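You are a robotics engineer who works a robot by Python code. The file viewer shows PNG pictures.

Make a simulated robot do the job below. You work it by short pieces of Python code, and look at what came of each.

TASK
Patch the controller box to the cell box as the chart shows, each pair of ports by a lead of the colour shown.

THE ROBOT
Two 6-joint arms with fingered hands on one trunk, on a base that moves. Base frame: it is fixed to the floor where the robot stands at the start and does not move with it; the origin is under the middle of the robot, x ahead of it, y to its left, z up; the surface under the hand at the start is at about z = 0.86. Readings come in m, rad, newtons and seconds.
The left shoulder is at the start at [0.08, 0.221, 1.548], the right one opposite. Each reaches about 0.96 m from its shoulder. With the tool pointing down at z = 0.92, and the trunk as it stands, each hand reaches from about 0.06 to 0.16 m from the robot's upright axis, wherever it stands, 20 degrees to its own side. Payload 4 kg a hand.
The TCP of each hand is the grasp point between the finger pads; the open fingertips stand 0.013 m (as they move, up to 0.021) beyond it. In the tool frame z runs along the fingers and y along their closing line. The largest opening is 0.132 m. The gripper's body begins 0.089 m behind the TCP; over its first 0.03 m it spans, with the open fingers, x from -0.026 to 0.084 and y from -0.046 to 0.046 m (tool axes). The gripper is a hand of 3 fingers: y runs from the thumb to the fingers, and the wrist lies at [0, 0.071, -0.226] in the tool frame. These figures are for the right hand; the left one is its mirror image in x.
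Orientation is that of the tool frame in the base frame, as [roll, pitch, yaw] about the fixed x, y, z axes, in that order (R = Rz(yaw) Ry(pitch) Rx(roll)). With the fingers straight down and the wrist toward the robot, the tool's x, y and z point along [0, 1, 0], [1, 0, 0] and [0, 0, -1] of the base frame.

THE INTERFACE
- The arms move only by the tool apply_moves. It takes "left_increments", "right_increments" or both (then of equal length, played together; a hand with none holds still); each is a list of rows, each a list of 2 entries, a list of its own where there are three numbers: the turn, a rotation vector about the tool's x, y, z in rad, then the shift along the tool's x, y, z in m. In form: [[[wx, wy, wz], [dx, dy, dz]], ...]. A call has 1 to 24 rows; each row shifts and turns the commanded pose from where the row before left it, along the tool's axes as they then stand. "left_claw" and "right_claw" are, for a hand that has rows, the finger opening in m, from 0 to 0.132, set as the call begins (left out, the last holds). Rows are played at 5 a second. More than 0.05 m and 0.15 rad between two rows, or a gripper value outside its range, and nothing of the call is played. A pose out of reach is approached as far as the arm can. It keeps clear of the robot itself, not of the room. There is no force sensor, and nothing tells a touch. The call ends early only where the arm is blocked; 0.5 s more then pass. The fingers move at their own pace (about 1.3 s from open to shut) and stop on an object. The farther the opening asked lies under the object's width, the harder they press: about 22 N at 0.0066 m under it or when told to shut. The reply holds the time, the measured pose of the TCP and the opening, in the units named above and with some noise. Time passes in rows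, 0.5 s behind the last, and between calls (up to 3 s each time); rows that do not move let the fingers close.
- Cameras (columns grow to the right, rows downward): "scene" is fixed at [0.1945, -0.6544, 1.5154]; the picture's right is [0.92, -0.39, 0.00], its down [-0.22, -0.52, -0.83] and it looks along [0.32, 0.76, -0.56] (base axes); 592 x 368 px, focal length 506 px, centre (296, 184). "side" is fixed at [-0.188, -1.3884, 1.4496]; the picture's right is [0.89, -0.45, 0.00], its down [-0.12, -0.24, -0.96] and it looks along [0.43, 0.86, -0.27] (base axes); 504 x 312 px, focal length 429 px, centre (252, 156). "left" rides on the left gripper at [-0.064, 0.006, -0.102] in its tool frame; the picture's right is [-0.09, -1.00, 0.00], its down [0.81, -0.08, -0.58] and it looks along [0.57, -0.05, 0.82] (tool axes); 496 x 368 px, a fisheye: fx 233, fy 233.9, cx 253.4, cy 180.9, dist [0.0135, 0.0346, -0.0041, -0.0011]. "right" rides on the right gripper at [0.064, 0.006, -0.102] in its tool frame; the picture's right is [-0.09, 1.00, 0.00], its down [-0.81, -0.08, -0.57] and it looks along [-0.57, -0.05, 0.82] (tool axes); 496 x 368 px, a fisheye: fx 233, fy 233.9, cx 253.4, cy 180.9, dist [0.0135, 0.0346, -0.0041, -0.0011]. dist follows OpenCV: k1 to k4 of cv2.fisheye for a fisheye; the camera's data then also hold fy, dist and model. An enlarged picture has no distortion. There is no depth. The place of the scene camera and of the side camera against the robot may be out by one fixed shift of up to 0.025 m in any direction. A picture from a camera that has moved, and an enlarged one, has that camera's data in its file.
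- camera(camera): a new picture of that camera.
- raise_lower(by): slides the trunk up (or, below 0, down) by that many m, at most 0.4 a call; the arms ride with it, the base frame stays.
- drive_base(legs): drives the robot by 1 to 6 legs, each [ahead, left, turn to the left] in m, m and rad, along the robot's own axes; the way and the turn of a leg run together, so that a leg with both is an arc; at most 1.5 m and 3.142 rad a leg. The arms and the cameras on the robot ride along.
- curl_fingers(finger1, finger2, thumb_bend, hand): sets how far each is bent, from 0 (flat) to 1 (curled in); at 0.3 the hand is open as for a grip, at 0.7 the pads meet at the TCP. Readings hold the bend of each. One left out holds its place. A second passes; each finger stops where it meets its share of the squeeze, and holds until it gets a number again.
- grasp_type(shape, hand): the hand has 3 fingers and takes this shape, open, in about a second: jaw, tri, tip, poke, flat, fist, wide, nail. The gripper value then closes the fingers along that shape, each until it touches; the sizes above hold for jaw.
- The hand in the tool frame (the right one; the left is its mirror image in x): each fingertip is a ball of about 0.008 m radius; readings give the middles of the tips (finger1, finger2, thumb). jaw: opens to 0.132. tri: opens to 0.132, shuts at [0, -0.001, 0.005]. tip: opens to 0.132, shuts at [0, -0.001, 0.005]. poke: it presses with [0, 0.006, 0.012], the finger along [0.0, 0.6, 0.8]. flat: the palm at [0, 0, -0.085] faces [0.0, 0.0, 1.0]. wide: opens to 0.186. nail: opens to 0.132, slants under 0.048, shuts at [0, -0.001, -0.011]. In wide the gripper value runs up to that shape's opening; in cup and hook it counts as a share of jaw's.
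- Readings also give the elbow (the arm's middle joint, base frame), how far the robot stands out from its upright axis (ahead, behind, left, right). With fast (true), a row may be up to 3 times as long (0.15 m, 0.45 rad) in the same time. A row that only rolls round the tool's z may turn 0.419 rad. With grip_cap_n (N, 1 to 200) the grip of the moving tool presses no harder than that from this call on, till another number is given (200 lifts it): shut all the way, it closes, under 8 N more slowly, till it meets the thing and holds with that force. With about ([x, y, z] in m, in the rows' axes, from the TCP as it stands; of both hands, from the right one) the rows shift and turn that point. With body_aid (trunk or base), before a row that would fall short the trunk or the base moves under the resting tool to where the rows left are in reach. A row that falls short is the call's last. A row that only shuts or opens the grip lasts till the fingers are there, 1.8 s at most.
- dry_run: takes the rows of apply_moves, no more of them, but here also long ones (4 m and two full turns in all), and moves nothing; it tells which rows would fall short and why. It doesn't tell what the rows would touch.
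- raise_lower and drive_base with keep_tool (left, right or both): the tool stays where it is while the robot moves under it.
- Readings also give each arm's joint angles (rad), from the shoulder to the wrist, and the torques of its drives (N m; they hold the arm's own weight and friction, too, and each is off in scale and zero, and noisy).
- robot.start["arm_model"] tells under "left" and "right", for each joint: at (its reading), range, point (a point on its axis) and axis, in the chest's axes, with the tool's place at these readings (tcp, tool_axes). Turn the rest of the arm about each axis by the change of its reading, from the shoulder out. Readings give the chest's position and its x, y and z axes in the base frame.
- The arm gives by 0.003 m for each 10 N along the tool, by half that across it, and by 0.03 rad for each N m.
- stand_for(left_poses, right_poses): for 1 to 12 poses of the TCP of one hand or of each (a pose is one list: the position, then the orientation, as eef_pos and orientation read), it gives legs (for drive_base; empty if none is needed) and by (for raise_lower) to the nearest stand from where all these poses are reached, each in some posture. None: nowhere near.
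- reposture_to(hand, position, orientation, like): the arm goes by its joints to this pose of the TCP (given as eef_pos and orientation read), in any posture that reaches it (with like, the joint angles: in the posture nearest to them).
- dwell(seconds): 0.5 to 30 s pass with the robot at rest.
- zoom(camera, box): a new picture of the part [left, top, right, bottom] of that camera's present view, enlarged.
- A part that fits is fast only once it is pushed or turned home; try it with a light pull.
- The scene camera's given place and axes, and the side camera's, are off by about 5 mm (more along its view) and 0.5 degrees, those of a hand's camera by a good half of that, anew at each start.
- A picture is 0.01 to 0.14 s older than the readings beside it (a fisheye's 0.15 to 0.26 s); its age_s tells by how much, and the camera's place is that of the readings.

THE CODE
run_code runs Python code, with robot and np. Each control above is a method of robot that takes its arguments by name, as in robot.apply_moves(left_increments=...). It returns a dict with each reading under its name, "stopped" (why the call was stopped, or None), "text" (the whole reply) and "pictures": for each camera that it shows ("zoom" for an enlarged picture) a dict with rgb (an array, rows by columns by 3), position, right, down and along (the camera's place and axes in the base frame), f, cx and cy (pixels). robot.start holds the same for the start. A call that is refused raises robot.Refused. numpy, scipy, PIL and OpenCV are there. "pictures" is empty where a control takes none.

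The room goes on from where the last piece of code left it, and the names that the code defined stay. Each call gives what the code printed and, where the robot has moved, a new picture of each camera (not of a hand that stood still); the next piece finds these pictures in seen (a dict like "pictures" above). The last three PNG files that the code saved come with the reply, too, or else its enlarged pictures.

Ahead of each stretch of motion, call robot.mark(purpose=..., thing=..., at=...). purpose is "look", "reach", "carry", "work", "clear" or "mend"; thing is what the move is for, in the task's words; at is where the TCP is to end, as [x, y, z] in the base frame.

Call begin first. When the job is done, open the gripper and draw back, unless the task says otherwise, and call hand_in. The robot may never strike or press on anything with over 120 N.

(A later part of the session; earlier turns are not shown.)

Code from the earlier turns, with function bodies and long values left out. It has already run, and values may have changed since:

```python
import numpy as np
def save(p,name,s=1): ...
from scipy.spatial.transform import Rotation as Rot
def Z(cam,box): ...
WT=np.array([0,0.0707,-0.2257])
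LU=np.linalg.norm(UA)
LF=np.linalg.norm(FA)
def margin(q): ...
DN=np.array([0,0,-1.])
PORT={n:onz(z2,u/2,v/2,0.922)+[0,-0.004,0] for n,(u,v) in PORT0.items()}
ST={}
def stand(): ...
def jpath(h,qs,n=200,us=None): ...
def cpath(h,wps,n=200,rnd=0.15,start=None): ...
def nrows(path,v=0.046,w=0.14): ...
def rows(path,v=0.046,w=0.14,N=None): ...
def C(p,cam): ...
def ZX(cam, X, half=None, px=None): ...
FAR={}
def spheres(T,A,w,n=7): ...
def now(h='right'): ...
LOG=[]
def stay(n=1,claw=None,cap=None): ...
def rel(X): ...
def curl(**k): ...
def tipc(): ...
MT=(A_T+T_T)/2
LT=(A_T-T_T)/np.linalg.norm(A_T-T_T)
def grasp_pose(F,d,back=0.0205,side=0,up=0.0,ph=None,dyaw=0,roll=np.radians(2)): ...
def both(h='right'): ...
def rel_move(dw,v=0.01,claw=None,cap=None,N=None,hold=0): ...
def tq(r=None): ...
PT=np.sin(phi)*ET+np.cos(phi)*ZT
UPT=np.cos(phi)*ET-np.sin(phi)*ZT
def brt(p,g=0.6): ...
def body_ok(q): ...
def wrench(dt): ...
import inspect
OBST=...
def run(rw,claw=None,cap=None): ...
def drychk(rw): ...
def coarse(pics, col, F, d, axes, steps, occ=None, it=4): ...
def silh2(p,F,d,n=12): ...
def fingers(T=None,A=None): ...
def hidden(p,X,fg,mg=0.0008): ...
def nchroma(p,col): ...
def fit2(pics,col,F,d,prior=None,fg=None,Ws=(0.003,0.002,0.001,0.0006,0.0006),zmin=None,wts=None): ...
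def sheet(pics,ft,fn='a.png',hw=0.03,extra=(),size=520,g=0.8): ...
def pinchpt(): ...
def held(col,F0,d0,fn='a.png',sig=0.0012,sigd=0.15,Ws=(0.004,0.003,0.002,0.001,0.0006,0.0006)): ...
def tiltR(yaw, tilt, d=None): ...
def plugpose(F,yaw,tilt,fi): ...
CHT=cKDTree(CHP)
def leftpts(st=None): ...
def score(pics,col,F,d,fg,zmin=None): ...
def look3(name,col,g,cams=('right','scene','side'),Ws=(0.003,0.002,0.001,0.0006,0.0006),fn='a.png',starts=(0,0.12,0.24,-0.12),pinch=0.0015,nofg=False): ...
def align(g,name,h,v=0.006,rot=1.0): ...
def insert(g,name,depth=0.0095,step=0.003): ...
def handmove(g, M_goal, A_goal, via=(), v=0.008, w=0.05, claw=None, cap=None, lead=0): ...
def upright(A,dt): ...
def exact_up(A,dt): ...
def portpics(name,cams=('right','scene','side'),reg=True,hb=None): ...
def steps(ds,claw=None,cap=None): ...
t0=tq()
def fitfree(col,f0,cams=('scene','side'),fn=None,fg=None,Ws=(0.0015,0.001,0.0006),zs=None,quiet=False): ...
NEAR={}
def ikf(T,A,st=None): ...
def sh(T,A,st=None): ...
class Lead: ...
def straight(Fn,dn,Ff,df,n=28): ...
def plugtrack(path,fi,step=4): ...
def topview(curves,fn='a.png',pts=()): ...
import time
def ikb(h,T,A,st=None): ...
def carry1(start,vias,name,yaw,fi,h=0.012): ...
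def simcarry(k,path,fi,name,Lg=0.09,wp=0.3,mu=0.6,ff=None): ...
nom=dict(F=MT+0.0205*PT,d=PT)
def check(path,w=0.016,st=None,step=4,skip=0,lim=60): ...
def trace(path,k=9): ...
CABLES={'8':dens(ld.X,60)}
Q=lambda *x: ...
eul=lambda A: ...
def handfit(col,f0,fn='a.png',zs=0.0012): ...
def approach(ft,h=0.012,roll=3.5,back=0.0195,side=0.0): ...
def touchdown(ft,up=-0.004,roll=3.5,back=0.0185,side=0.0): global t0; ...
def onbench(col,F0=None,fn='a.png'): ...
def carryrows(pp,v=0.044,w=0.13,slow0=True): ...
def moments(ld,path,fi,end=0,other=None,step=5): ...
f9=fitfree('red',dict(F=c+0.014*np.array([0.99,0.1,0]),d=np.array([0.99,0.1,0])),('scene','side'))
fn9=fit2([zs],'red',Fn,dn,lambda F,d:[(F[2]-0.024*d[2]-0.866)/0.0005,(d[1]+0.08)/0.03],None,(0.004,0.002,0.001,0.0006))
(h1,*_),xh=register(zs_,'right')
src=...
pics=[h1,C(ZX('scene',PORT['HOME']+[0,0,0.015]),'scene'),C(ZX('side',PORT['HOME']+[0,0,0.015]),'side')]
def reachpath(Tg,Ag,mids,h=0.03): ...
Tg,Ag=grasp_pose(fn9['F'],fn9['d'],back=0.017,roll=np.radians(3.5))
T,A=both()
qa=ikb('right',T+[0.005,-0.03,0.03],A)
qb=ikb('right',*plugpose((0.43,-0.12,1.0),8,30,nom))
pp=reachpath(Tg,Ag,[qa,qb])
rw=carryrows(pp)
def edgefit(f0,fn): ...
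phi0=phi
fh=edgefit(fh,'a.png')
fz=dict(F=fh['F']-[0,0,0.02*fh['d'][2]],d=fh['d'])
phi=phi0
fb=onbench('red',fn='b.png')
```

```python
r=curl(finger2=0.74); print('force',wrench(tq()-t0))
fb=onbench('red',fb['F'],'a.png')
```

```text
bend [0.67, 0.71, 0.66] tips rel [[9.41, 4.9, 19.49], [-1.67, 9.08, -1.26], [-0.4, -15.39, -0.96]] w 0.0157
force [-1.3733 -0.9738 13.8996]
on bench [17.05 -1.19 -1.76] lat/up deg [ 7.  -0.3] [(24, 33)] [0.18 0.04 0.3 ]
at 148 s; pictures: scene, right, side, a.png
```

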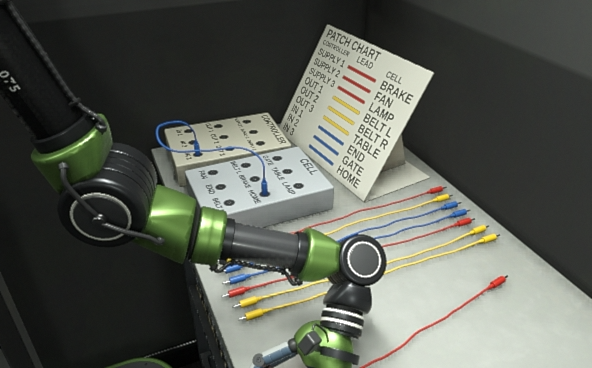

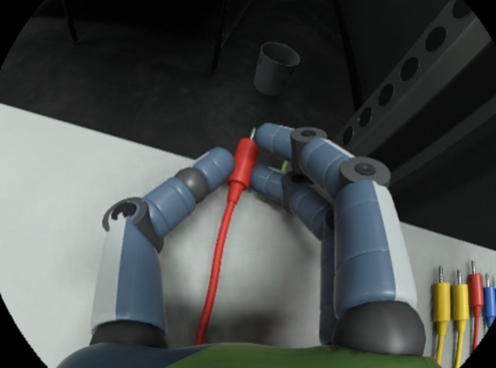

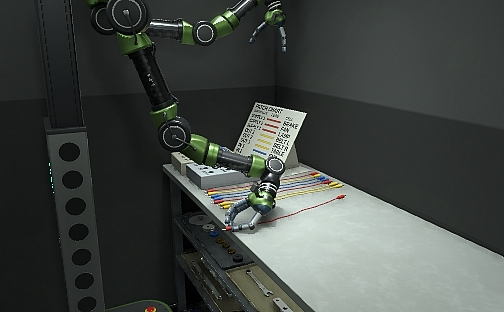

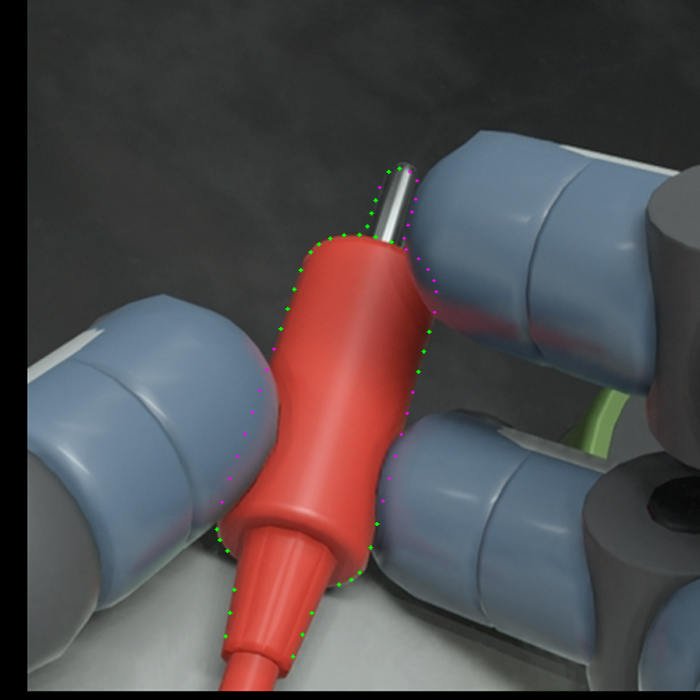

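```python
def genpose(F,yaw,tilt,az,fi):
    A=tiltR(yaw,0,fi['d']); a=np.radians(az); A=Rot.from_rotvec(np.cross([0,0,1],[np.cos(a),np.sin(a),0])*np.radians(tilt)).as_matrix()@A
    return np.array(F)-A@fi['F'],A
def mkpath(start,vias,name,yaw,fi,h=0.012,n=200,lift=0.02):
    P=PORT[name]; wps=([(start[0]+[0,0,lift],start[1])] if lift else [])+[genpose(v[:3],*v[3:],fi) for v in vias]+[plugpose(P+[0,0,0.058],yaw,0,fi),plugpose(P+[0,0,0.0135+h],yaw,0,fi)]
    return cpath('right',wps,start=start,n=n,rnd=0.12)
def simpath(ld,path,fi,end=0,other=None,ds_=0.007,it=6):
    out=[]; Fp=dp=None; ks=2e4
    for t,a in path:
        F=t+a@fi['F']; d=a@fi['d']
        if Fp is None: Fp,dp=F,d
        n=max(1,int(np.ceil(max(np.linalg.norm(F-Fp),0.04*np.linalg.norm(d-dp))/ds_)))
        for u in np.arange(1,n+1)/n:
            f=Fp+u*(F-Fp); e=dp+u*(d-dp); e/=np.linalg.norm(e); fx={0:f,1:f-0.039*e} if end==0 else{-1:f,-2:f-0.039*e}
            if other is not None: fx.update({-1:other,-2:other+[0,0,0.039]} if end==0 else{0:other,1:other+[0,0,0.039]})
            ld.step(fx,it if u<1 else it+4)
        X=ld.X if end==0 else ld.X[::-1]; f0=ks*(X[0]-F); f1=ks*(X[1]-F+0.039*d); c=F-0.019*d; M=np.cross(X[0]-c,f0)+np.cross(X[1]-c,f1)
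        out.append(np.r_[M@a@LT*1e3,M@a@UPT*1e3,ld.X[-1],ld.X[-2]]); Fp,dp=F,d
    return np.array(out)
def pathpen(path,st=None,cabs=True):
    pen=0; st_=stand() if st is None else st
    for i,(t,a) in enumerate(path):
        q=ikf(t,a,st_)
        if q is None: pen+=20; continue
        pen+=max(0,(0.10 if i>2 else 0.03)-margin(q))*100+max(0,0.05-body_ok(q))*200+max(0,0.3-q[5])*50
        if 1<i<len(path)-3:
            P,R,N=spheres(t,a,0.01,3)
            for k in('cell','ctrl','table'):
                lo,hi=OBST[k]; c=(np.linalg.norm(np.maximum(np.maximum(np.array(lo)-P,P-hi),0),axis=1)-R).min(); pen+=max(0,(0.05 if k!='table' else 0.02)-c)*200
            pen+=max(0,0.03-(CHT.query(P)[0]-R).min())*200
            if cabs and CABLES:
                X=np.concatenate(list(CABLES.values())); pen+=max(0,0.01-(np.linalg.norm(P[:,None]-X[None],axis=2).min(1)-R).min())*60
    return pen
fi=dict(F=fb['F'],d=fb['d']); start=both(); Lc=0.437
def ev1(x,k=9,name='LAMP',want=None,show=False,ff=None):
    vias=x[:-1].reshape(-1,6); pp=mkpath(start,vias,name,x[-1],fi,n=26); pen=pathpen(pp)
    if pen>40 and not show: return 100+pen
    ff=FAR[k] if ff is None else ff; t,a=pp[0]; ld=Lead(straight(t+a@fi['F'],a@fi['d'],ff['F'],ff['d']),Lg=0.09,wp=0.4,mu=0.8,L=Lc)
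    m=simpath(ld,pp+[plugpose(PORT[name],x[-1],0,fi)],fi); Fe=ld.X[-1]; d=Fe-ld.X[-2]; yw=np.degrees(np.arctan2(d[1],d[0]))
    land=want(Fe,yw) if want else 0; c=np.mean(m[:,0]**4)**0.25+pen+land+0.35*nrows(pp)
    if show: print('cost %.1f pen %.1f land %.1f rows %d'%(c,pen,land,nrows(pp)),'far',Fe.round(3),'yaw %.0f'%yw,'\n Mp',m[:,0].round(0),'\n My',m[:,1].round(0)); return ld
    return c
def search(f,x0,sig,secs=40,seed=0):
    rg=np.random.default_rng(seed); x=np.array(x0,float); b=f(x); t1=time.time(); n=0; s=1.0; mom=np.zeros(len(x))
    while time.time()-t1<secs:
        dx=s*sig*rg.standard_normal(len(x))*(rg.random(len(x))<0.4)+0.5*mom; c=f(x+dx); n+=1
        if c>=b: dx=-dx; c=f(x+dx); n+=1
        if c<b: x,b,mom,s=x+dx,c,dx,min(s*1.2,1.5)
        else: mom*=0.3; s=max(s*0.93,0.25)
    print('evals',n,'cost %.1f'%b); return x
SIG6=[0.02,0.02,0.02,8,10,15]
want9=lambda F,yw:max(0,F[1]+0.2)*300+max(0,yw+55)*0.15
x0=np.array([0.34,-0.22,0.93,4,70,0, 0.42,-0.08,0.99,15,35,-20, 0.51,0.05,1.0,28,15,-50, 30.]); t1=time.time(); ev1(x0,want=want9,show=True); print(time.time()-t1)
x9=search(lambda x:ev1(x,want=want9),x0,np.array(SIG6*3+[4]),secs=50); print(x9[:-1].reshape(-1,6).round(2),x9[-1]); ld=ev1(x9,want=want9,show=True)
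```

```text
cost 90.2 pen 73.8 land 0.5 rows 15 far [ 0.795 -0.209  0.865] yaw -51 
 Mp [ 3.  5.  3.  1.  1.  1.  2.  3.  5.  7.  9. 12. 14. 16. 16. 16. 14. 13. 11.  8.  5.  4.  5.  6.  5.  4.  3.] 
 My [ -0.  -4.  -9. -10. -11. -10. -10. -10. -10. -10. -10. -12. -13. -16. -19. -20. -22. -25. -27. -29. -31. -32. -35. -41. -43. -36. -29.]
0.23778367042541504
evals 284 cost 8.3
[[  0.35  -0.18   0.91  -3.69  66.48  -3.93]
 [  0.51  -0.07   0.93  -9.65  29.35 -34.59]
 [  0.53   0.06   0.97  26.19  14.64 -58.72]] 39.205811628740406
cost 8.3 pen 0.0 land 0.4 rows 17 far [ 0.795 -0.21   0.865] yaw -52 
 Mp [ 3.  4.  2.  1. -0. -0.  0.  0.  1.  1.  1.  0.  0. -0. -0. -0.  0.  1.  1.  0. -0. -1. -1.  0. -1. -2. -2.] 
 My [ -0.  -7. -10. -11. -11. -11. -12. -13. -13. -14. -15. -16. -17. -17. -18. -20. -21. -23. -24. -26. -28. -31. -33. -40. -43. -37. -30.]
at 148 s; pictures: none, as the robot has not moved
```

```python
def pickcost(F,yw,ymin):
    c=0
    for dy in(-8,8):
        d=np.array([np.cos(np.radians(yw+dy)),np.sin(np.radians(yw+dy)),0]); T,A=grasp_pose(F,d); q=ikf(T,A)
        if q is None:
            W=T+A@WT-np.array(ST['chest position'])-[0.074,-0.22,0]; c+=3+max(0,np.linalg.norm(W)-0.72)*100
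        else: c+=max(0,0.25-margin(q))*10+max(0,0.35-q[5])*10
    return c/2+max(0,F[1]+0.019*abs(np.sin(np.radians(yw)))+0.055-ymin)*300
want9=lambda F,yw:pickcost(F,yw,-0.11)
print(LU+LF)
x0=np.r_[0.22,-0.33,0.91,8,80,12, x9]; x0[6:9]=[0.36,-0.2,0.93]
x9=search(lambda x:ev1(x,want=want9),x0,np.array(SIG6*4+[4]),secs=70); print(x9[:-1].reshape(-1,6).round(2),x9[-1]); ld=ev1(x9,want=want9,show=True)
pp=mkpath(start,x9[:-1].reshape(-1,6),'LAMP',x9[-1],fi); print(check(pp,0.01)); trace(pp,12)
```

```text
0.7207064541508305
evals 304 cost 12.3
[[  0.23  -0.36   0.89  -0.52  99.82  10.68]
 [  0.33  -0.22   0.91   3.59  65.95  14.87]
 [  0.48  -0.05   0.96  -2.2   25.17 -22.75]
 [  0.52   0.07   0.97   4.8   11.86 -92.09]] 30.788025131981204
cost 12.3 pen 0.0 land 1.2 rows 20 far [ 0.748 -0.226  0.865] yaw -45 
 Mp [ 3.  7.  6.  3.  4.  6.  2. -3. -4. -3. -1.  0.  2.  3.  3.  3.  3.  4.  4.  3.  2.  1. -0. -1. -3. -4. -4.] 
 My [ -0.   7.   6.   5.   4.  -6. -14. -14. -13. -12. -12. -12. -13. -14. -16. -18. -20. -22. -24. -27. -29. -30. -31. -33. -35. -31. -24.]
margin (0.29, 4, 5) body 0.10 dq 0.08 rows 22 qend [-0.54 -0.05  1.8   2.35  1.09  1.38] {'cell': (23, 'B0', 199), 'table': (0, 'A0', 0), 'cab8': (4, 'B2', 199)}
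0 [ 0.305 -0.271  0.876] z [-0.88 -0.06 -0.46] W [ 0.49 -0.19  1.  ] [0.33 0.22 1.04 2.26 1.68 0.53]
18 [ 0.272 -0.316  0.894] z [-0.92 -0.21 -0.34] W [ 0.46 -0.2   0.99] [0.38 0.16 1.08 2.07 1.6  0.4 ]
36 [ 0.262 -0.327  0.899] z [-0.88 -0.33 -0.33] W [ 0.43 -0.19  0.99] [0.37 0.07 1.19 2.   1.53 0.36]
54 [ 0.303 -0.269  0.915] z [-0.76 -0.33 -0.56] W [ 0.44 -0.13  1.05] [ 0.22 -0.01  1.48  2.15  1.59  0.42]
72 [ 0.344 -0.211  0.931] z [-0.59 -0.3  -0.75] W [ 0.44 -0.08  1.11] [ 0.08 -0.05  1.68  2.25  1.64  0.55]
90 [ 0.388 -0.158  0.948] z [-0.42 -0.17 -0.89] W [ 0.45 -0.06  1.15] [ 0.01 -0.03  1.79  2.37  1.7   0.72]
108 [ 0.431 -0.105  0.966] z [-0.22 -0.05 -0.98] W [ 0.45 -0.03  1.19] [-0.06 -0.02  1.88  2.47  1.71  0.93]
126 [ 0.475 -0.052  0.983] z [ 0.01  0.07 -1.  ] W [ 0.44 -0.    1.21] [-0.14 -0.    1.93  2.53  1.67  1.16]
144 [0.497 0.013 0.988] z [ 0.25  0.12 -0.96] W [0.41 0.05 1.2 ] [-0.31 -0.07  1.98  2.48  1.52  1.42]
162 [0.516 0.071 0.992] z [ 0.43  0.15 -0.89] W [0.38 0.1  1.19] [-0.46 -0.09  1.95  2.37  1.36  1.6 ]
180 [0.527 0.105 0.995] z [ 0.41  0.16 -0.9 ] W [0.39 0.12 1.18] [-0.51 -0.06  1.91  2.37  1.24  1.43]
199 [0.535 0.129 0.965] z [ 0.39  0.15 -0.91] W [0.39 0.13 1.15] [-0.54 -0.05  1.8   2.35  1.09  1.38]
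at 148 s; pictures: none, as the robot has not moved
```

```python
np.set_printoptions(precision=2); st0=stand()
for F in([0.795,-0.21,0.866],[0.748,-0.226,0.866],[0.70,-0.25,0.866]):
  for tz in(1.5,1.45,1.4,1.35):
    print(F[0],tz,' | '.join('%d %s'%(y,sh(*grasp_pose(F,[np.cos(np.radians(y)),np.sin(np.radians(y)),0]),(st0[0],st0[1],st0[2],tz))) for y in(-40,-50,-60,-70)))
np.set_printoptions(precision=4)
```

```text
0.795 1.5 -40 None | -50 None | -60 None | -70 None
0.795 1.45 -40 [ 0.82 -2.68  0.34 -2.12] m0.18 b0.30 | -50 [ 0.68  2.94  0.25 -1.34] m-0.08 b0.32 | -60 [ 0.31  1.93  0.26 -0.21] m-0.04 b0.38 | -70 None
0.795 1.4 -40 [ 1.06 -2.84  0.52 -1.95] m0.03 b0.28 | -50 [ 0.97  3.03  0.46 -1.44] m-0.16 b0.30 | -60 [ 0.8   2.59  0.47 -0.91] m0.27 b0.33 | -70 [ 0.47  2.17  0.51 -0.37] m0.12 b0.38
0.795 1.35 -40 [ 1.24 -2.9   0.67 -1.87] m-0.04 b0.27 | -50 [ 1.16  3.05  0.62 -1.47] m-0.19 b0.29 | -60 [ 1.03  2.73  0.63 -1.07] m0.14 b0.32 | -70 [ 0.82  2.44  0.67 -0.69] m0.42 b0.35
0.748 1.5 -40 [ 0.79 -2.39  0.27 -2.44] m0.44 b0.27 | -50 [ 0.67  3.01  0.15 -1.43] m-0.15 b0.30 | -60 [0.38 1.71 0.22 0.  ] m0.03 b0.35 | -70 None
0.748 1.45 -40 [ 1.07 -2.69  0.44 -2.12] m0.17 b0.24 | -50 [ 0.99  3.09  0.37 -1.51] m-0.22 b0.26 | -60 [ 0.85  2.55  0.39 -0.87] m0.31 b0.29 | -70 [ 0.6   2.14  0.47 -0.34] m0.25 b0.34
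0.748 1.4 -40 [ 1.27 -2.8   0.59 -1.99] m0.06 b0.23 | -50 [ 1.21  3.1   0.54 -1.53] m-0.24 b0.25 | -60 [ 1.09  2.72  0.55 -1.07] m0.14 b0.27 | -70 [ 0.92  2.42  0.62 -0.67] m0.44 b0.31
0.748 1.35 -40 [ 1.43 -2.86  0.74 -1.91] m0.00 b0.23 | -50 [ 1.37  3.11  0.69 -1.54] m-0.25 b0.24 | -60 [ 1.27  2.8   0.7  -1.17] m0.06 b0.27 | -70 [ 1.12  2.55  0.75 -0.83] m0.32 b0.30
0.7 1.5 -40 [ 1.02 -2.41  0.38 -2.44] m0.45 b0.22 | -50 [ 0.96 -3.01  0.25 -1.73] m-0.15 b0.23 | -60 [ 0.84  2.47  0.28 -0.8 ] m0.39 b0.26 | -70 [ 0.62  2.    0.4  -0.21] m0.27 b0.31
0.7 1.45 -40 [ 1.25 -2.63  0.52 -2.2 ] m0.24 b0.20 | -50 [ 1.2  -3.06  0.43 -1.67] m-0.20 b0.21 | -60 [ 1.11  2.73  0.44 -1.09] m0.13 b0.24 | -70 [ 0.96  2.38  0.53 -0.63] m0.49 b0.27
0.7 1.4 -40 [ 1.44 -2.73  0.66 -2.08] m0.13 b0.19 | -50 [ 1.39 -3.08  0.59 -1.65] m-0.22 b0.20 | -60 [ 1.3   2.83  0.6  -1.2 ] m0.03 b0.22 | -70 [ 1.18  2.54  0.67 -0.82] m0.32 b0.25
0.7 1.35 -40 [ 1.59 -2.79  0.79 -2.  ] m0.07 b0.18 | -50 [ 1.54 -3.09  0.73 -1.63] m-0.23 b0.20 | -60 [ 1.46  2.89  0.74 -1.27] m-0.02 b0.22 | -70 [ 1.35  2.63  0.8  -0.95] m0.23 b0.25
at 148 s; pictures: none, as the robot has not moved
```

```python
vias=np.array([[0.35,-0.18,0.915,-3.7,66.5,-3.9],[0.50,-0.07,0.94,-8,30,-33],[0.53,0.06,0.975,22,14,-58]]); yw9=33
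ev1(np.r_[vias.ravel(),yw9],want=want9,show=True)
pp=mkpath(both(),vias,'LAMP',yw9,fi,lift=0.025); print(check(pp,0.01))
robot.mark(purpose='carry',thing='red lead plug to LAMP',at=pp[-1][0].tolist())
def segrows(pp,i,j,v=0.04,w=0.12):
    Ts=np.array([t for t,_ in pp]); s=np.cumsum(np.linalg.norm(np.diff(Ts,axis=0),axis=1))
    vv=np.minimum(np.interp(s[-1]-s,[0,0.035,0.09],[0.014,0.024,v]),np.interp(s,[0,0.012,0.05],[0.012,0.018,v])); return rows(pp[i:j+1],vv[i:j],w)
run(segrows(pp,0,70)); print(rel(ST['right_fingertips'])[1:].tolist()); fi=held('red',fi['F'],fi['d'],'a.png',sig=0.004)
```

```text
cost 13.9 pen 0.0 land 5.2 rows 17 far [ 0.796 -0.209  0.865] yaw -52 
 Mp [ 3.  4.  3.  1. -0. -0.  0.  1.  1.  2.  2.  2.  2.  2.  2.  2.  3.  4.  3.  3.  3.  2.  3.  4.  3.  2.  2.] 
 My [ -0.  -6. -10. -12. -11. -11. -12. -12. -13. -14. -14. -15. -16. -17. -18. -19. -21. -23. -24. -26. -29. -31. -33. -40. -43. -37. -30.]
margin (0.17, 40, 5) body 0.11 dq 0.07 rows 17 qend [-0.53 -0.05  1.81  2.38  1.05  1.34] {'cell': (23, 'B0', 199), 'table': (0, 'A0', 0), 'cab8': (3, 'B2', 199)}
[[-4.81, 3.98, -2.59], [0.17, -16.98, -1.56]]
held F [17.68  1.9  -7.9 ] lat/up deg [17.7 -7.4] pinch back 22.2 off [-1.6  3. ] [(6, 10)] [1.04 0.22 1.68 0.81 1.09] bend [0.67, 0.74, 0.66]
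at 151 s; pictures: scene, right, side, a.png
```

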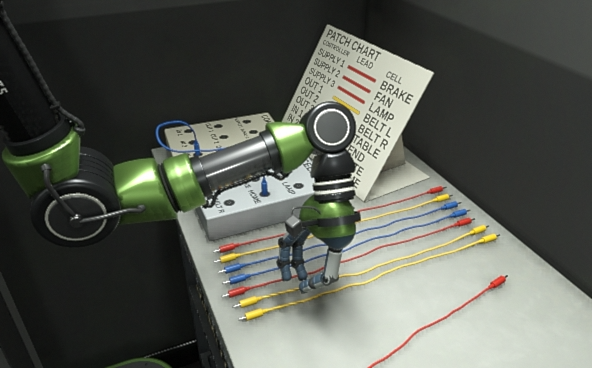

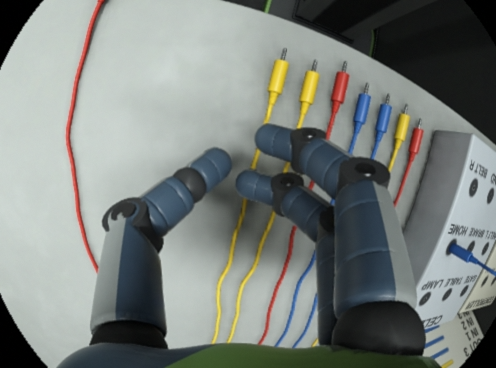

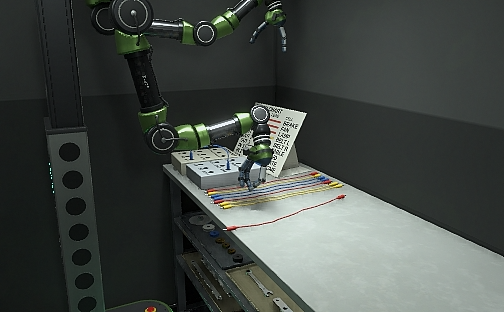

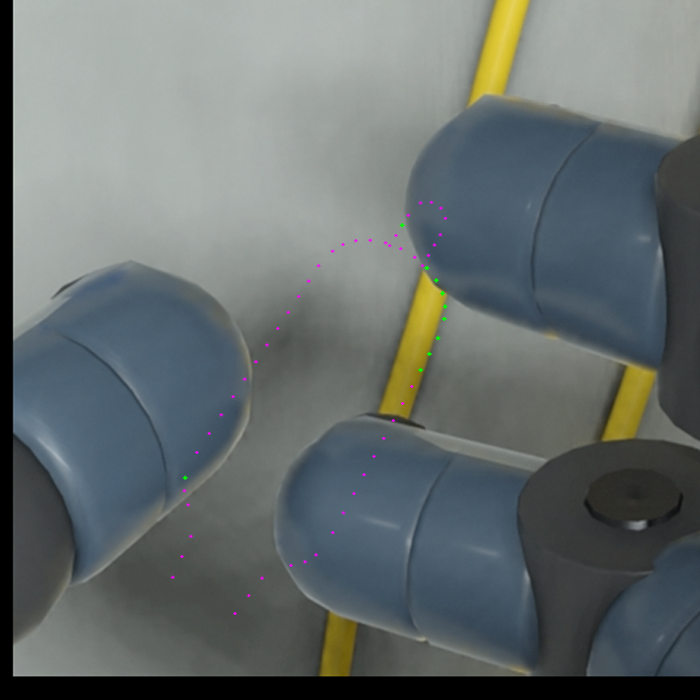

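```python
zs=C(Z('side',[205,205,289,257]),'side'); save(brt(zs,0.8),'a.png',2)
f2=fit2([zs],'red',fn9['F'],fn9['d'],lambda F,d:[(F[2]-0.024*d[2]-0.866)/0.0005],None,(0.008,0.006,0.004,0.002,0.001,0.0006)); print(f2['F'],f2['d'],f2['inl'],'before',fn9['F'],fn9['d'])
f9b=fitfree('red',f9,('scene','side'))
print(LOG[-1]['text']); print(LOG[-2]['text'])
```

```text
[ 0.2867 -0.2745  0.8671] [-0.9987 -0.025   0.0444] [(45, 57)] before [ 0.2835 -0.2705  0.8654] [-0.9962 -0.0779 -0.0397]
('scene', 'side') F [ 0.7893 -0.2061  0.8663] yaw 12.1 dz -0.007 [(49, 60), (59, 60)]
time: 150.6
left_eef_pos: [0.7434, 0.3053, 1.4027]
left_orientation: [2.883, -0.051, -2.279]
left_gripper_width: 0.1318
left_shape: jaw
left_bend: [0.3, 0.3, 0.3]
left_fingertips: [[-0.0117, 0.0736, 0.0055], [0.0117, 0.0742, 0.0055], [-0.0005, -0.0754, 0.0039]]
left_joint angles: [-0.096, 1.337, 0.0, 0.925, 0.304, -1.902, 2.691]
left_joint torques: [0.02, 25.77, -1.42, 6.88, 0.37, 0.41, -0.19]
left_elbow: [0.4549, 0.3517, 1.4508]
right_eef_pos: [0.4286, -0.1315, 0.9423]
right_orientation: [2.912, -0.333, -2.726]
right_gripper_width: 0.0173
right_shape: fingers
right_bend: [0.67, 0.74, 0.66]
right_fingertips: [[0.0116, 0.013, 0.0051], [-0.0117, 0.0014, 0.0015], [-0.0001, -0.0165, 0.0047]]
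right_joint angles: [0.068, 0.077, 0.0, 1.709, 2.557, 1.796, 0.878]
right_joint torques: [1.23, 8.92, -1.28, 7.56, -0.3, 0.16, 0.07]
right_elbow: [0.1458, -0.0608, 1.1307]
right joints allow a turn about the tool's z of: [0.349, -0.524]
trunk travel left (down, up): [-0.755, 0.085]
robot x, y, heading: [-0.0011, 0.1626, 0.002]
stands out: [0.832, 0.29, 0.299, 0.359]
chest position: [0.0051, 0.1646, 1.5022]
chest axes: [[1.0, 0.0011, -0.0032], [-0.0011, 1.0, 0.0003], [0.0032, -0.0003, 1.0]]
time: 148.2
left_eef_pos: [0.743, 0.307, 1.4035]
left_orientation: [2.885, -0.05, -2.279]
left_gripper_width: 0.1318
left_shape: jaw
left_bend: [0.3, 0.3, 0.3]
left_fingertips: [[-0.0117, 0.0736, 0.0055], [0.0117, 0.0742, 0.0055], [-0.0005, -0.0754, 0.0039]]
left_joint angles: [-0.096, 1.339, 0.0, 0.922, 0.304, -1.899, 2.69]
left_joint torques: [-0.86, 27.22, -1.59, 6.82, 0.36, 0.41, -0.2]
left_elbow: [0.4526, 0.3498, 1.4494]
right_eef_pos: [0.3048, -0.2713, 0.8766]
right_orientation: [2.53, -0.966, -2.373]
right_gripper_width: 0.0157
right_shape: fingers
right_bend: [0.67, 0.71, 0.66]
right_fingertips: [[0.0116, 0.013, 0.0051], [-0.0115, 0.007, 0.004], [-0.0005, -0.0149, 0.004]]
right_joint angles: [0.328, 0.204, 0.0, 1.065, 2.258, 1.686, 0.518]
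right_joint torques: [0.48, 7.39, -1.15, 4.53, 1.68, -1.63, 1.21]
right_elbow: [0.1888, -0.0934, 1.1433]
trunk travel left (down, up): [-0.755, 0.085]
robot x, y, heading: [-0.0011, 0.1626, 0.002]
stands out: [0.831, 0.29, 0.3, 0.493]
chest position: [0.0036, 0.1657, 1.5029]
chest axes: [[1.0, 0.0012, -0.0022], [-0.0012, 1.0, -0.0005], [0.0022, 0.0005, 1.0]]
at 151 s; pictures: a.png
```

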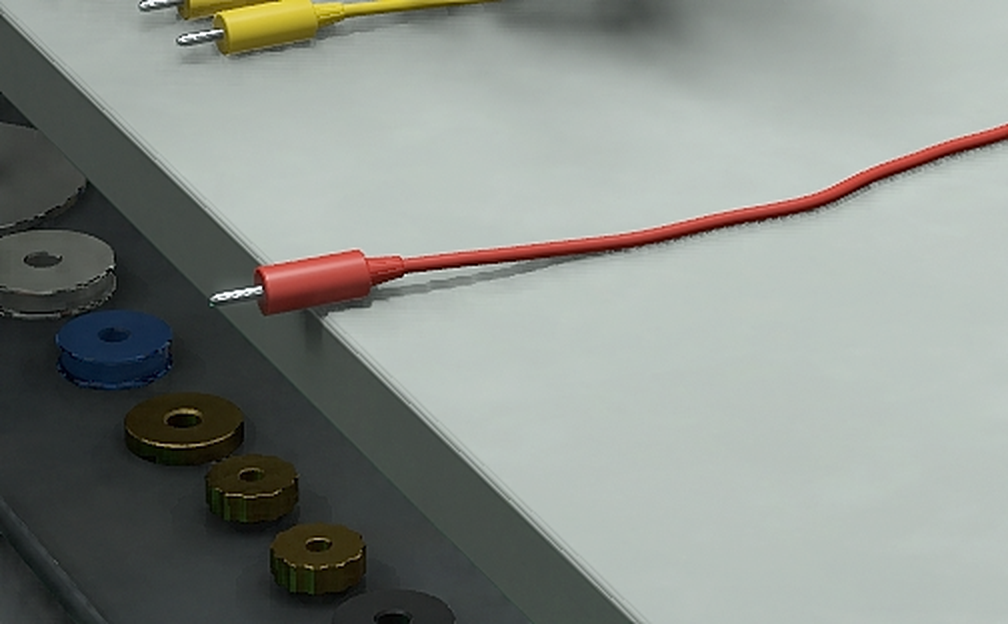

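```python
fn9=dict(F=f2['F']+[0.003,-0.001,-0.002],d=np.array([-0.997,-0.03,-0.06]))
phi=np.radians(27); Tg,Ag=grasp_pose(fn9['F'],fn9['d'],back=0.0195,roll=np.radians(3))
pp=reachpath(Tg,Ag,[],h=0.022); print(check(pp,0.012)); rw=carryrows(pp); print(len(rw))
robot.mark(purpose='mend',thing='dropped plug of the red lead',at=Tg.tolist())
if drychk(rw):
    run(rw,claw=0.011,cap=15); fh=edgefit(fn9,'a.png'); print(rel(ST['right_fingertips']))
phi=phi0
```

```text
margin (0.2, 156, 5) body 0.17 dq 0.02 rows 8 qend [0.35 0.24 1.08 2.26 1.74 0.48] {'table': (22, 'A0', 239)}
9
[ 0.2888 -0.2732  0.865 ] [-0.9907  0.1117 -0.078 ] [(40, 53)] [ 20.11   3.95 -24.73]
[[  9.41   4.9   19.49]
 [ -0.48  15.92   0.07]
 [  0.25 -15.04  -0.49]]
at 153 s; pictures: scene, right, side, a.png
```

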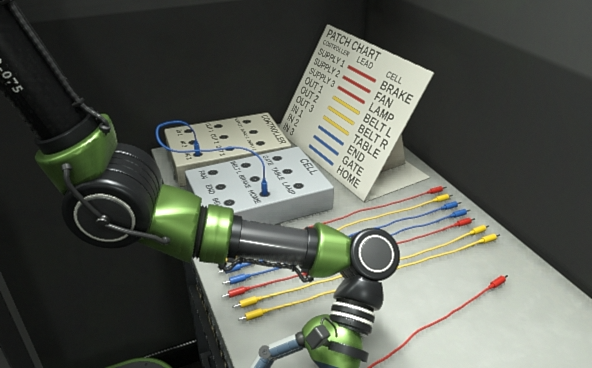

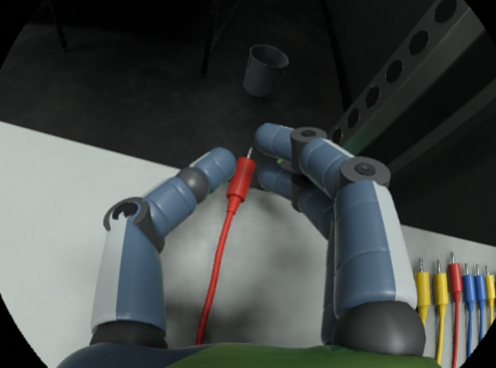

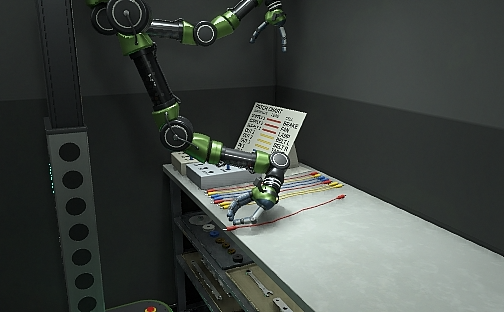

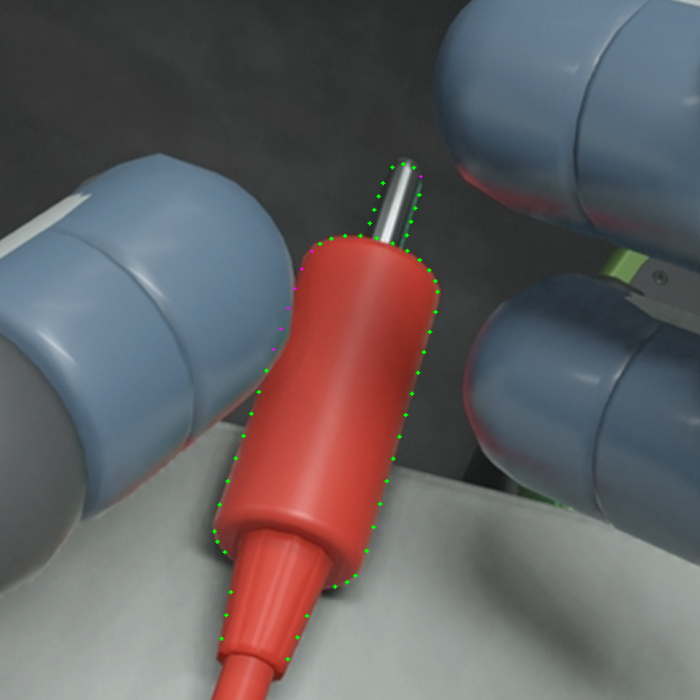

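```python
phi=np.radians(27); fz=dict(F=fh['F']-[0,0,0.02*fh['d'][2]],d=fh['d']); touchdown(fz,up=-0.004,back=0.018,roll=2.0); phi=phi0
fb=onbench('red',fn=None)
r=curl(finger2=0.70,thumb_bend=0.72); print('force',wrench(tq()-t0))
fb=onbench('red',fb['F'],'a.png')
robot.mark(purpose='carry',thing='red lead plug to LAMP',at=(PORT['LAMP']+[0,0,0.03]).tolist())
r=rel_move([0,0,0.016],v=0.007); print(rel(ST['right_fingertips']).tolist())
fi=held('red',fb['F'],fb['d'],'b.png',sig=0.005)
```

```text
force [-2.9616 -3.7173 10.4649] z 0.8755 cmd 0.8717 tips [[0.82, 15.54, 0.22], [0.09, -14.33, -0.04]]
on bench [17.56  0.23 -1.99] lat/up deg [-0.8 -0.6] [(29, 34)] [0.17 0.04 0.28]
bend [0.67, 0.64, 0.7] tips rel [[9.41, 4.9, 19.49], [2.63, 17.65, 0.29], [2.82, -6.87, 1.34]] w 0.0073
force [ 0.8883 -4.2746 10.2066]
on bench [21.3   4.86 -0.25] lat/up deg [0.8 0.1] [(15, 21)] [0.32 0.06 0.45]
[[9.41, 4.9, 19.49], [6.16, 22.0, 1.41], [6.97, -3.2, 2.55]]
held F [25.61  7.66 -0.33] lat/up deg [-2.9  4.1] pinch back 18.9 off [0.8 3.7] [(12, 17)] [0.72 0.12 0.74 1.33 0.16] bend [0.67, 0.6, 0.31]
at 159 s; pictures: scene, right, side, a.png, b.png
```

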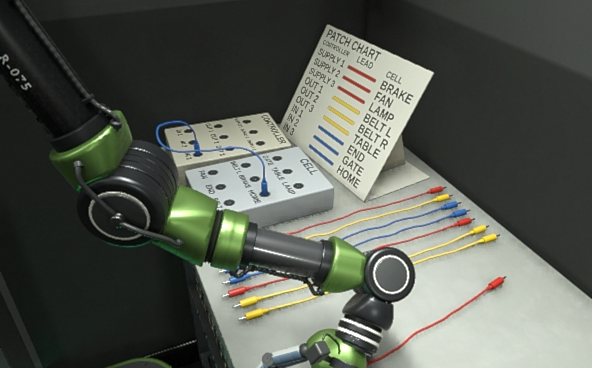

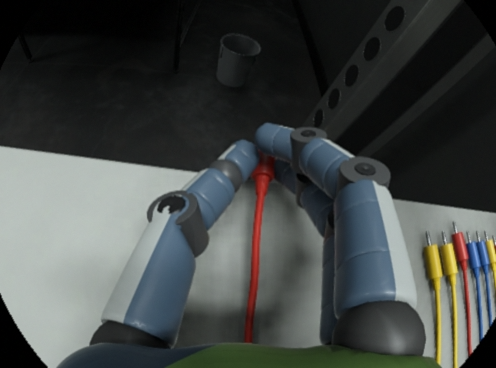

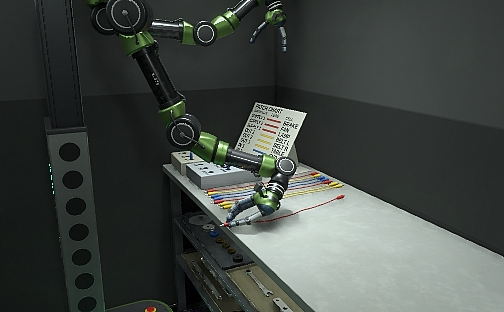

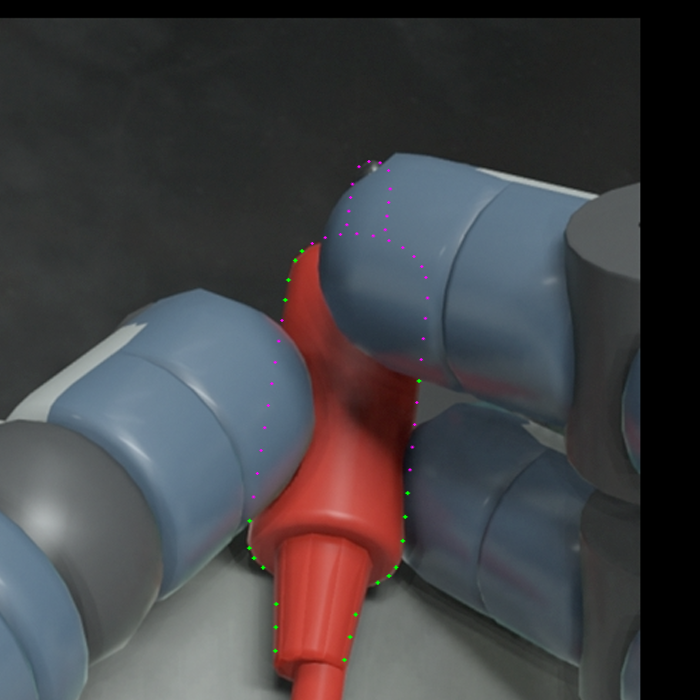

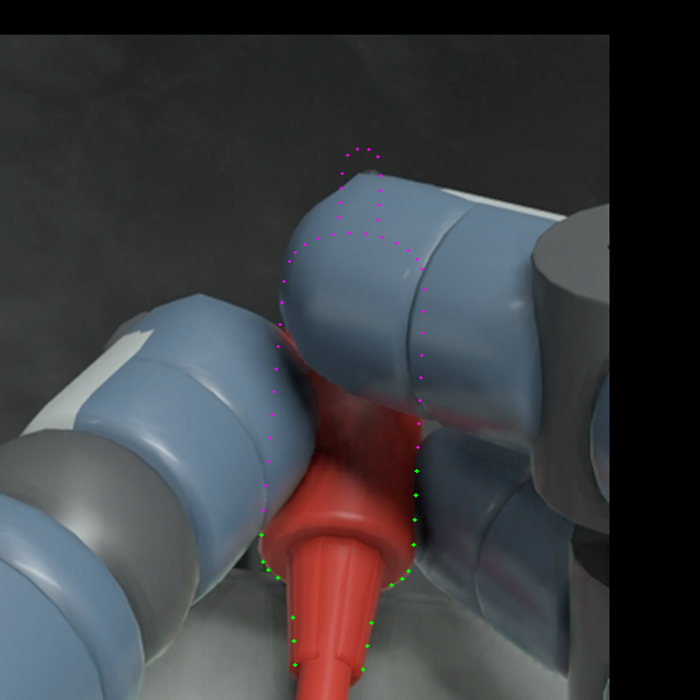

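```python
robot.mark(purpose='mend',thing='red lead plug',at=(both()[0]+[0.012,0,-0.012]).tolist())
T,A=both(); print(T)
steps([(5,0,-3),(6,0,-5),(3,0,-3.0)],cap=10); print(ST['right_eef_pos'],rel(ST['right_fingertips']).tolist(),wrench(tq()-t0))
stay(1,claw=0.011); print(rel(ST['right_fingertips']).tolist())
fb=onbench('red',MT+0.025*PT-0.003*UPT,'a.png')
```

```text
[ 0.3082 -0.2781  0.887 ]
[0.3204, -0.2773, 0.8758] [[9.41, 4.9, 19.49], [7.93, 24.16, 1.4], [6.56, -1.24, 3.75]] [-1.5924 -0.7899 -1.3105]
[[9.76, 11.04, 22.96], [6.25, 26.68, 3.03], [6.46, -7.86, 0.28]]
on bench [24.23  3.22 -2.16] lat/up deg [ 3.5 -0.2] [(25, 31)] [0.2  0.04 0.35]
at 161 s; pictures: scene, right, side, a.png
```

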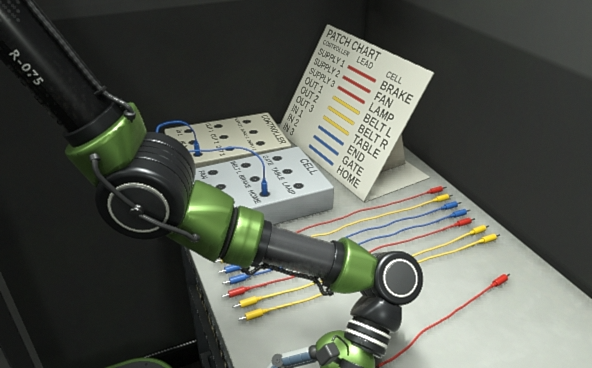

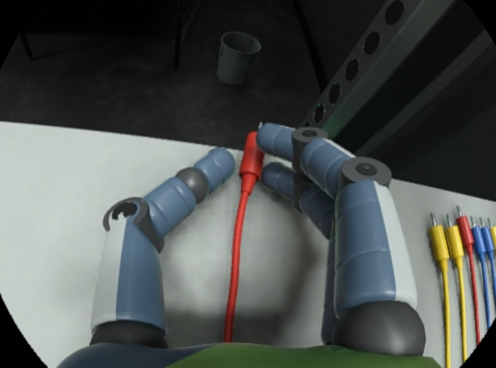

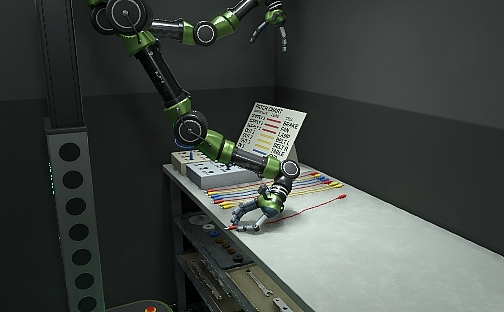

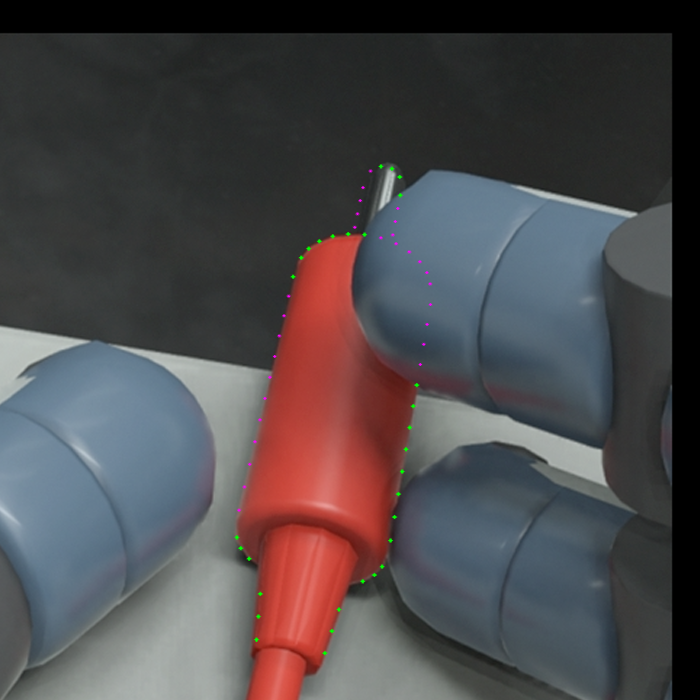

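```python
for i,r in enumerate(LOG):
    if i>=33: print(i,round(r['time'],1),np.round(r['right_eef_pos'],3).tolist(),r['right_gripper_width'],r['right_shape'],r['right_bend'],rel(r['right_fingertips']).round(1).tolist())
```

```text
33 85.5 [0.6, -0.048, 1.054] 0.0311 tip [0.61, 0.61, 0.6] [[11.0, 13.9, 23.7], [1.1, 23.9, 4.5], [-1.9, -23.2, -4.6]]
34 90.6 [0.637, -0.159, 0.979] 0.0158 tip [0.65, 0.65, 0.65] [[9.6, 8.4, 21.8], [0.1, 17.4, 1.7], [-0.1, -17.4, -1.3]]
35 92.1 [0.638, -0.159, 0.899] 0.0158 tip [0.65, 0.65, 0.65] [[9.6, 8.4, 21.8], [0.1, 17.4, 1.7], [-0.1, -17.4, -1.3]]
36 93.5 [0.64, -0.156, 0.876] 0.0157 tip [0.65, 0.65, 0.65] [[9.6, 8.4, 21.8], [0.1, 17.4, 1.7], [-1.0, -17.2, -0.5]]
37 95.1 [0.64, -0.156, 0.876] 0.0137 fingers [0.65, 0.66, 0.7] [[9.6, 8.4, 21.8], [0.0, 14.4, 0.0], [2.4, -11.3, 0.6]]
38 96.4 [0.638, -0.155, 0.891] 0.0125 fingers [0.65, 0.65, 0.7] [[9.6, 8.4, 21.8], [3.1, 15.8, -0.5], [4.9, -10.6, -0.6]]
39 100.1 [0.524, 0.196, 1.104] 0.0123 fingers [0.65, 0.65, 0.7] [[9.6, 8.4, 21.8], [3.1, 15.8, -0.5], [4.9, -10.6, -0.6]]
40 102.9 [0.393, 0.341, 0.975] 0.0122 fingers [0.65, 0.65, 0.7] [[9.6, 8.4, 21.8], [3.1, 15.8, -0.5], [4.9, -10.6, -0.6]]
41 104.0 [0.396, 0.342, 0.968] 0.0122 fingers [0.65, 0.65, 0.7] [[9.6, 8.4, 21.8], [3.1, 15.8, -0.5], [5.2, -9.0, 0.8]]
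42 106.2 [0.393, 0.34, 0.955] 0.0105 fingers [0.65, 0.68, 0.7] [[9.6, 8.4, 21.8], [1.6, 12.5, -1.4], [6.4, -7.8, 0.1]]
43 108.0 [0.38, 0.344, 0.969] 0.0161 tip [0.65, 0.65, 0.65] [[9.6, 8.4, 21.8], [0.6, 17.4, 1.1], [-0.4, -18.0, -1.2]]
44 110.2 [0.391, 0.341, 0.97] 0.0 tip [0.72, 0.73, 0.74] [[6.6, -3.3, 16.0], [-3.8, 3.5, -3.7], [-1.1, -3.3, 6.5]]
45 112.8 [0.383, 0.35, 0.983] 0.0 tip [0.72, 0.73, 0.72] [[8.0, -5.1, 16.3], [-3.4, 2.1, -4.6], [-0.8, -2.6, 6.9]]
46 113.7 [0.377, 0.358, 0.977] 0.0 tip [0.72, 0.73, 0.72] [[8.0, -5.1, 16.3], [-3.4, 2.1, -4.6], [-0.8, -2.6, 6.9]]
47 115.4 [0.38, 0.352, 0.97] 0.0 tip [0.73, 0.74, 0.73] [[6.9, -4.9, 15.3], [-3.9, 1.5, -5.4], [-0.5, -1.4, 6.6]]
48 116.7 [0.383, 0.35, 0.965] 0.0 tip [0.73, 0.77, 0.73] [[6.4, -6.8, 15.2], [-7.3, -3.7, -5.1], [-1.3, -1.1, 7.5]]
49 117.6 [0.382, 0.35, 0.959] 0.0 tip [0.73, 0.77, 0.73] [[6.4, -6.8, 15.2], [-8.2, -4.2, -6.2], [0.2, -0.8, 7.2]]
50 118.7 [0.38, 0.35, 0.961] 0.0 tip [0.73, 0.77, 0.72] [[7.0, -6.1, 16.3], [-7.0, -3.9, -5.2], [-1.5, -1.5, 7.8]]
51 121.0 [0.419, 0.337, 1.016] 0.0266 tip [0.62, 0.62, 0.62] [[11.6, 12.2, 22.8], [1.3, 22.2, 3.2], [-1.6, -22.5, -3.9]]
52 122.4 [0.42, 0.337, 1.091] 0.0266 tip [0.62, 0.62, 0.62] [[11.6, 12.2, 22.8], [1.3, 22.2, 3.2], [-1.6, -22.5, -3.9]]
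53 126.5 [0.739, 0.079, 1.152] 0.0119 tip [0.66, 0.67, 0.67] [[8.7, 6.0, 20.6], [0.3, 15.8, 0.4], [0.0, -16.8, -0.4]]
54 130.2 [0.362, -0.242, 0.936] 0.0118 tip [0.66, 0.67, 0.67] [[8.7, 6.0, 20.6], [0.3, 15.8, 0.4], [0.0, -16.8, -0.4]]
55 131.6 [0.361, -0.239, 0.888] 0.0118 tip [0.66, 0.67, 0.67] [[8.7, 6.0, 20.6], [0.3, 15.8, 0.4], [0.0, -16.8, -0.4]]
56 132.8 [0.363, -0.239, 0.874] 0.0118 tip [0.66, 0.67, 0.66] [[8.7, 6.0, 20.6], [0.3, 15.8, 0.4], [0.5, -15.5, 0.2]]
57 134.3 [0.364, -0.24, 0.876] 0.0094 fingers [0.66, 0.66, 0.7] [[8.7, 6.0, 20.6], [2.1, 15.6, 0.3], [2.7, -8.6, 2.0]]
58 135.5 [0.364, -0.238, 0.893] 0.0079 fingers [0.66, 0.63, 0.7] [[8.7, 6.0, 20.6], [5.6, 17.2, -0.8], [4.9, -6.6, 1.7]]
59 140.6 [0.539, 0.123, 0.971] 0.0053 fingers [0.66, 0.66, 0.7] [[8.7, 6.0, 20.6], [3.5, 13.0, -2.6], [4.6, -3.8, 2.7]]
60 144.8 [0.302, -0.275, 0.907] 0.0108 tip [0.67, 0.66, 0.66] [[9.4, 4.9, 19.5], [1.0, 14.2, 0.6], [-0.6, -15.6, 0.0]]
61 145.7 [0.307, -0.272, 0.889] 0.0108 tip [0.67, 0.66, 0.66] [[9.4, 4.9, 19.5], [1.0, 14.2, 0.6], [-0.6, -15.6, 0.0]]
62 147.3 [0.306, -0.272, 0.876] 0.0108 tip [0.67, 0.66, 0.66] [[9.4, 4.9, 19.5], [1.0, 14.2, 0.6], [-0.8, -13.6, 0.9]]
63 148.2 [0.305, -0.271, 0.877] 0.0157 fingers [0.67, 0.71, 0.66] [[9.4, 4.9, 19.5], [-1.7, 9.1, -1.3], [-0.4, -15.4, -1.0]]
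64 150.6 [0.429, -0.132, 0.942] 0.0173 fingers [0.67, 0.74, 0.66] [[9.4, 4.9, 19.5], [-4.8, 4.0, -2.6], [0.2, -17.0, -1.6]]
65 152.9 [0.31, -0.277, 0.898] 0.0109 tip [0.67, 0.67, 0.66] [[9.4, 4.9, 19.5], [-0.5, 15.9, 0.1], [0.2, -15.0, -0.5]]
66 154.7 [0.307, -0.278, 0.876] 0.0099 tip [0.67, 0.66, 0.67] [[9.4, 4.9, 19.5], [0.8, 15.5, 0.2], [0.1, -14.3, -0.0]]
67 156.2 [0.309, -0.277, 0.874] 0.0073 fingers [0.67, 0.64, 0.7] [[9.4, 4.9, 19.5], [2.6, 17.6, 0.3], [2.8, -6.9, 1.3]]
68 158.8 [0.308, -0.278, 0.887] 0.0043 fingers [0.67, 0.6, 0.31] [[9.4, 4.9, 19.5], [6.2, 22.0, 1.4], [7.0, -3.2, 2.6]]
69 159.8 [0.32, -0.277, 0.876] 0.002 fingers [0.67, 0.59, 0.3] [[9.4, 4.9, 19.5], [7.9, 24.2, 1.4], [6.6, -1.2, 3.8]]
70 160.7 [0.32, -0.277, 0.876] 0.0 tip [0.63, 0.58, 0.7] [[9.8, 11.0, 23.0], [6.2, 26.7, 3.0], [6.5, -7.9, 0.3]]
at 161 s; pictures: none, as the robot has not moved
```

```python
T,A=both(); f=(A@PT); f[2]=0; l=A@LT; l[2]=0; t0=tq()
steps([f*3+l*0.7+[0,0,1.2],f*3.5+l*0.7+[0,0,-0.7],(0,0,-3.5)]); print('force',wrench(tq()-t0),ST['right_eef_pos'],rel(ST['right_fingertips']).round(1).tolist())
fb=onbench('red',fn=None)
r=curl(finger2=0.69,thumb_bend=0.72); print('force',wrench(tq()-t0))
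fb=onbench('red',fb['F'],'a.png')
robot.mark(purpose='carry',thing='red lead plug to LAMP',at=(PORT['LAMP']+[0,0,0.03]).tolist())
r=rel_move([0,0,0.016],v=0.007); print(rel(ST['right_fingertips']).tolist())
fi=held('red',fb['F'],fb['d'],'b.png',sig=0.005)
```

```text
force [ 0.6611 -2.3853  4.8507] [0.316, -0.2765, 0.8765] [[9.5, 6.2, 20.1], [0.9, 15.2, 0.4], [-0.5, -14.5, 0.0]]
on bench [18.71  1.61 -1.85] lat/up deg [ 1.5 -0.1] [(30, 35)] [0.18 0.04 0.29]
bend [0.67, 0.67, 0.7] tips rel [[9.52, 6.16, 20.08], [0.8, 14.9, -1.08], [3.19, -9.81, 1.13]] w 0.0102
force [ 1.9035 -1.6863  5.6744]
on bench [19.58  2.93 -1.1 ] lat/up deg [ 4.8 -0.2] [(18, 27)] [0.22 0.05 0.36]
[[9.52, 6.16, 20.08], [1.11, 15.72, -0.56], [4.12, -7.8, 0.72]]
held F [20.86  5.12 -1.37] lat/up deg [ 7.1 -1.7] pinch back 18.3 off [1.1 0.9] [(17, 21)] [0.41 0.06 0.7  0.43 0.18] bend [0.67, 0.65, 0.7]
at 166 s; pictures: scene, right, side, a.png, b.png
```

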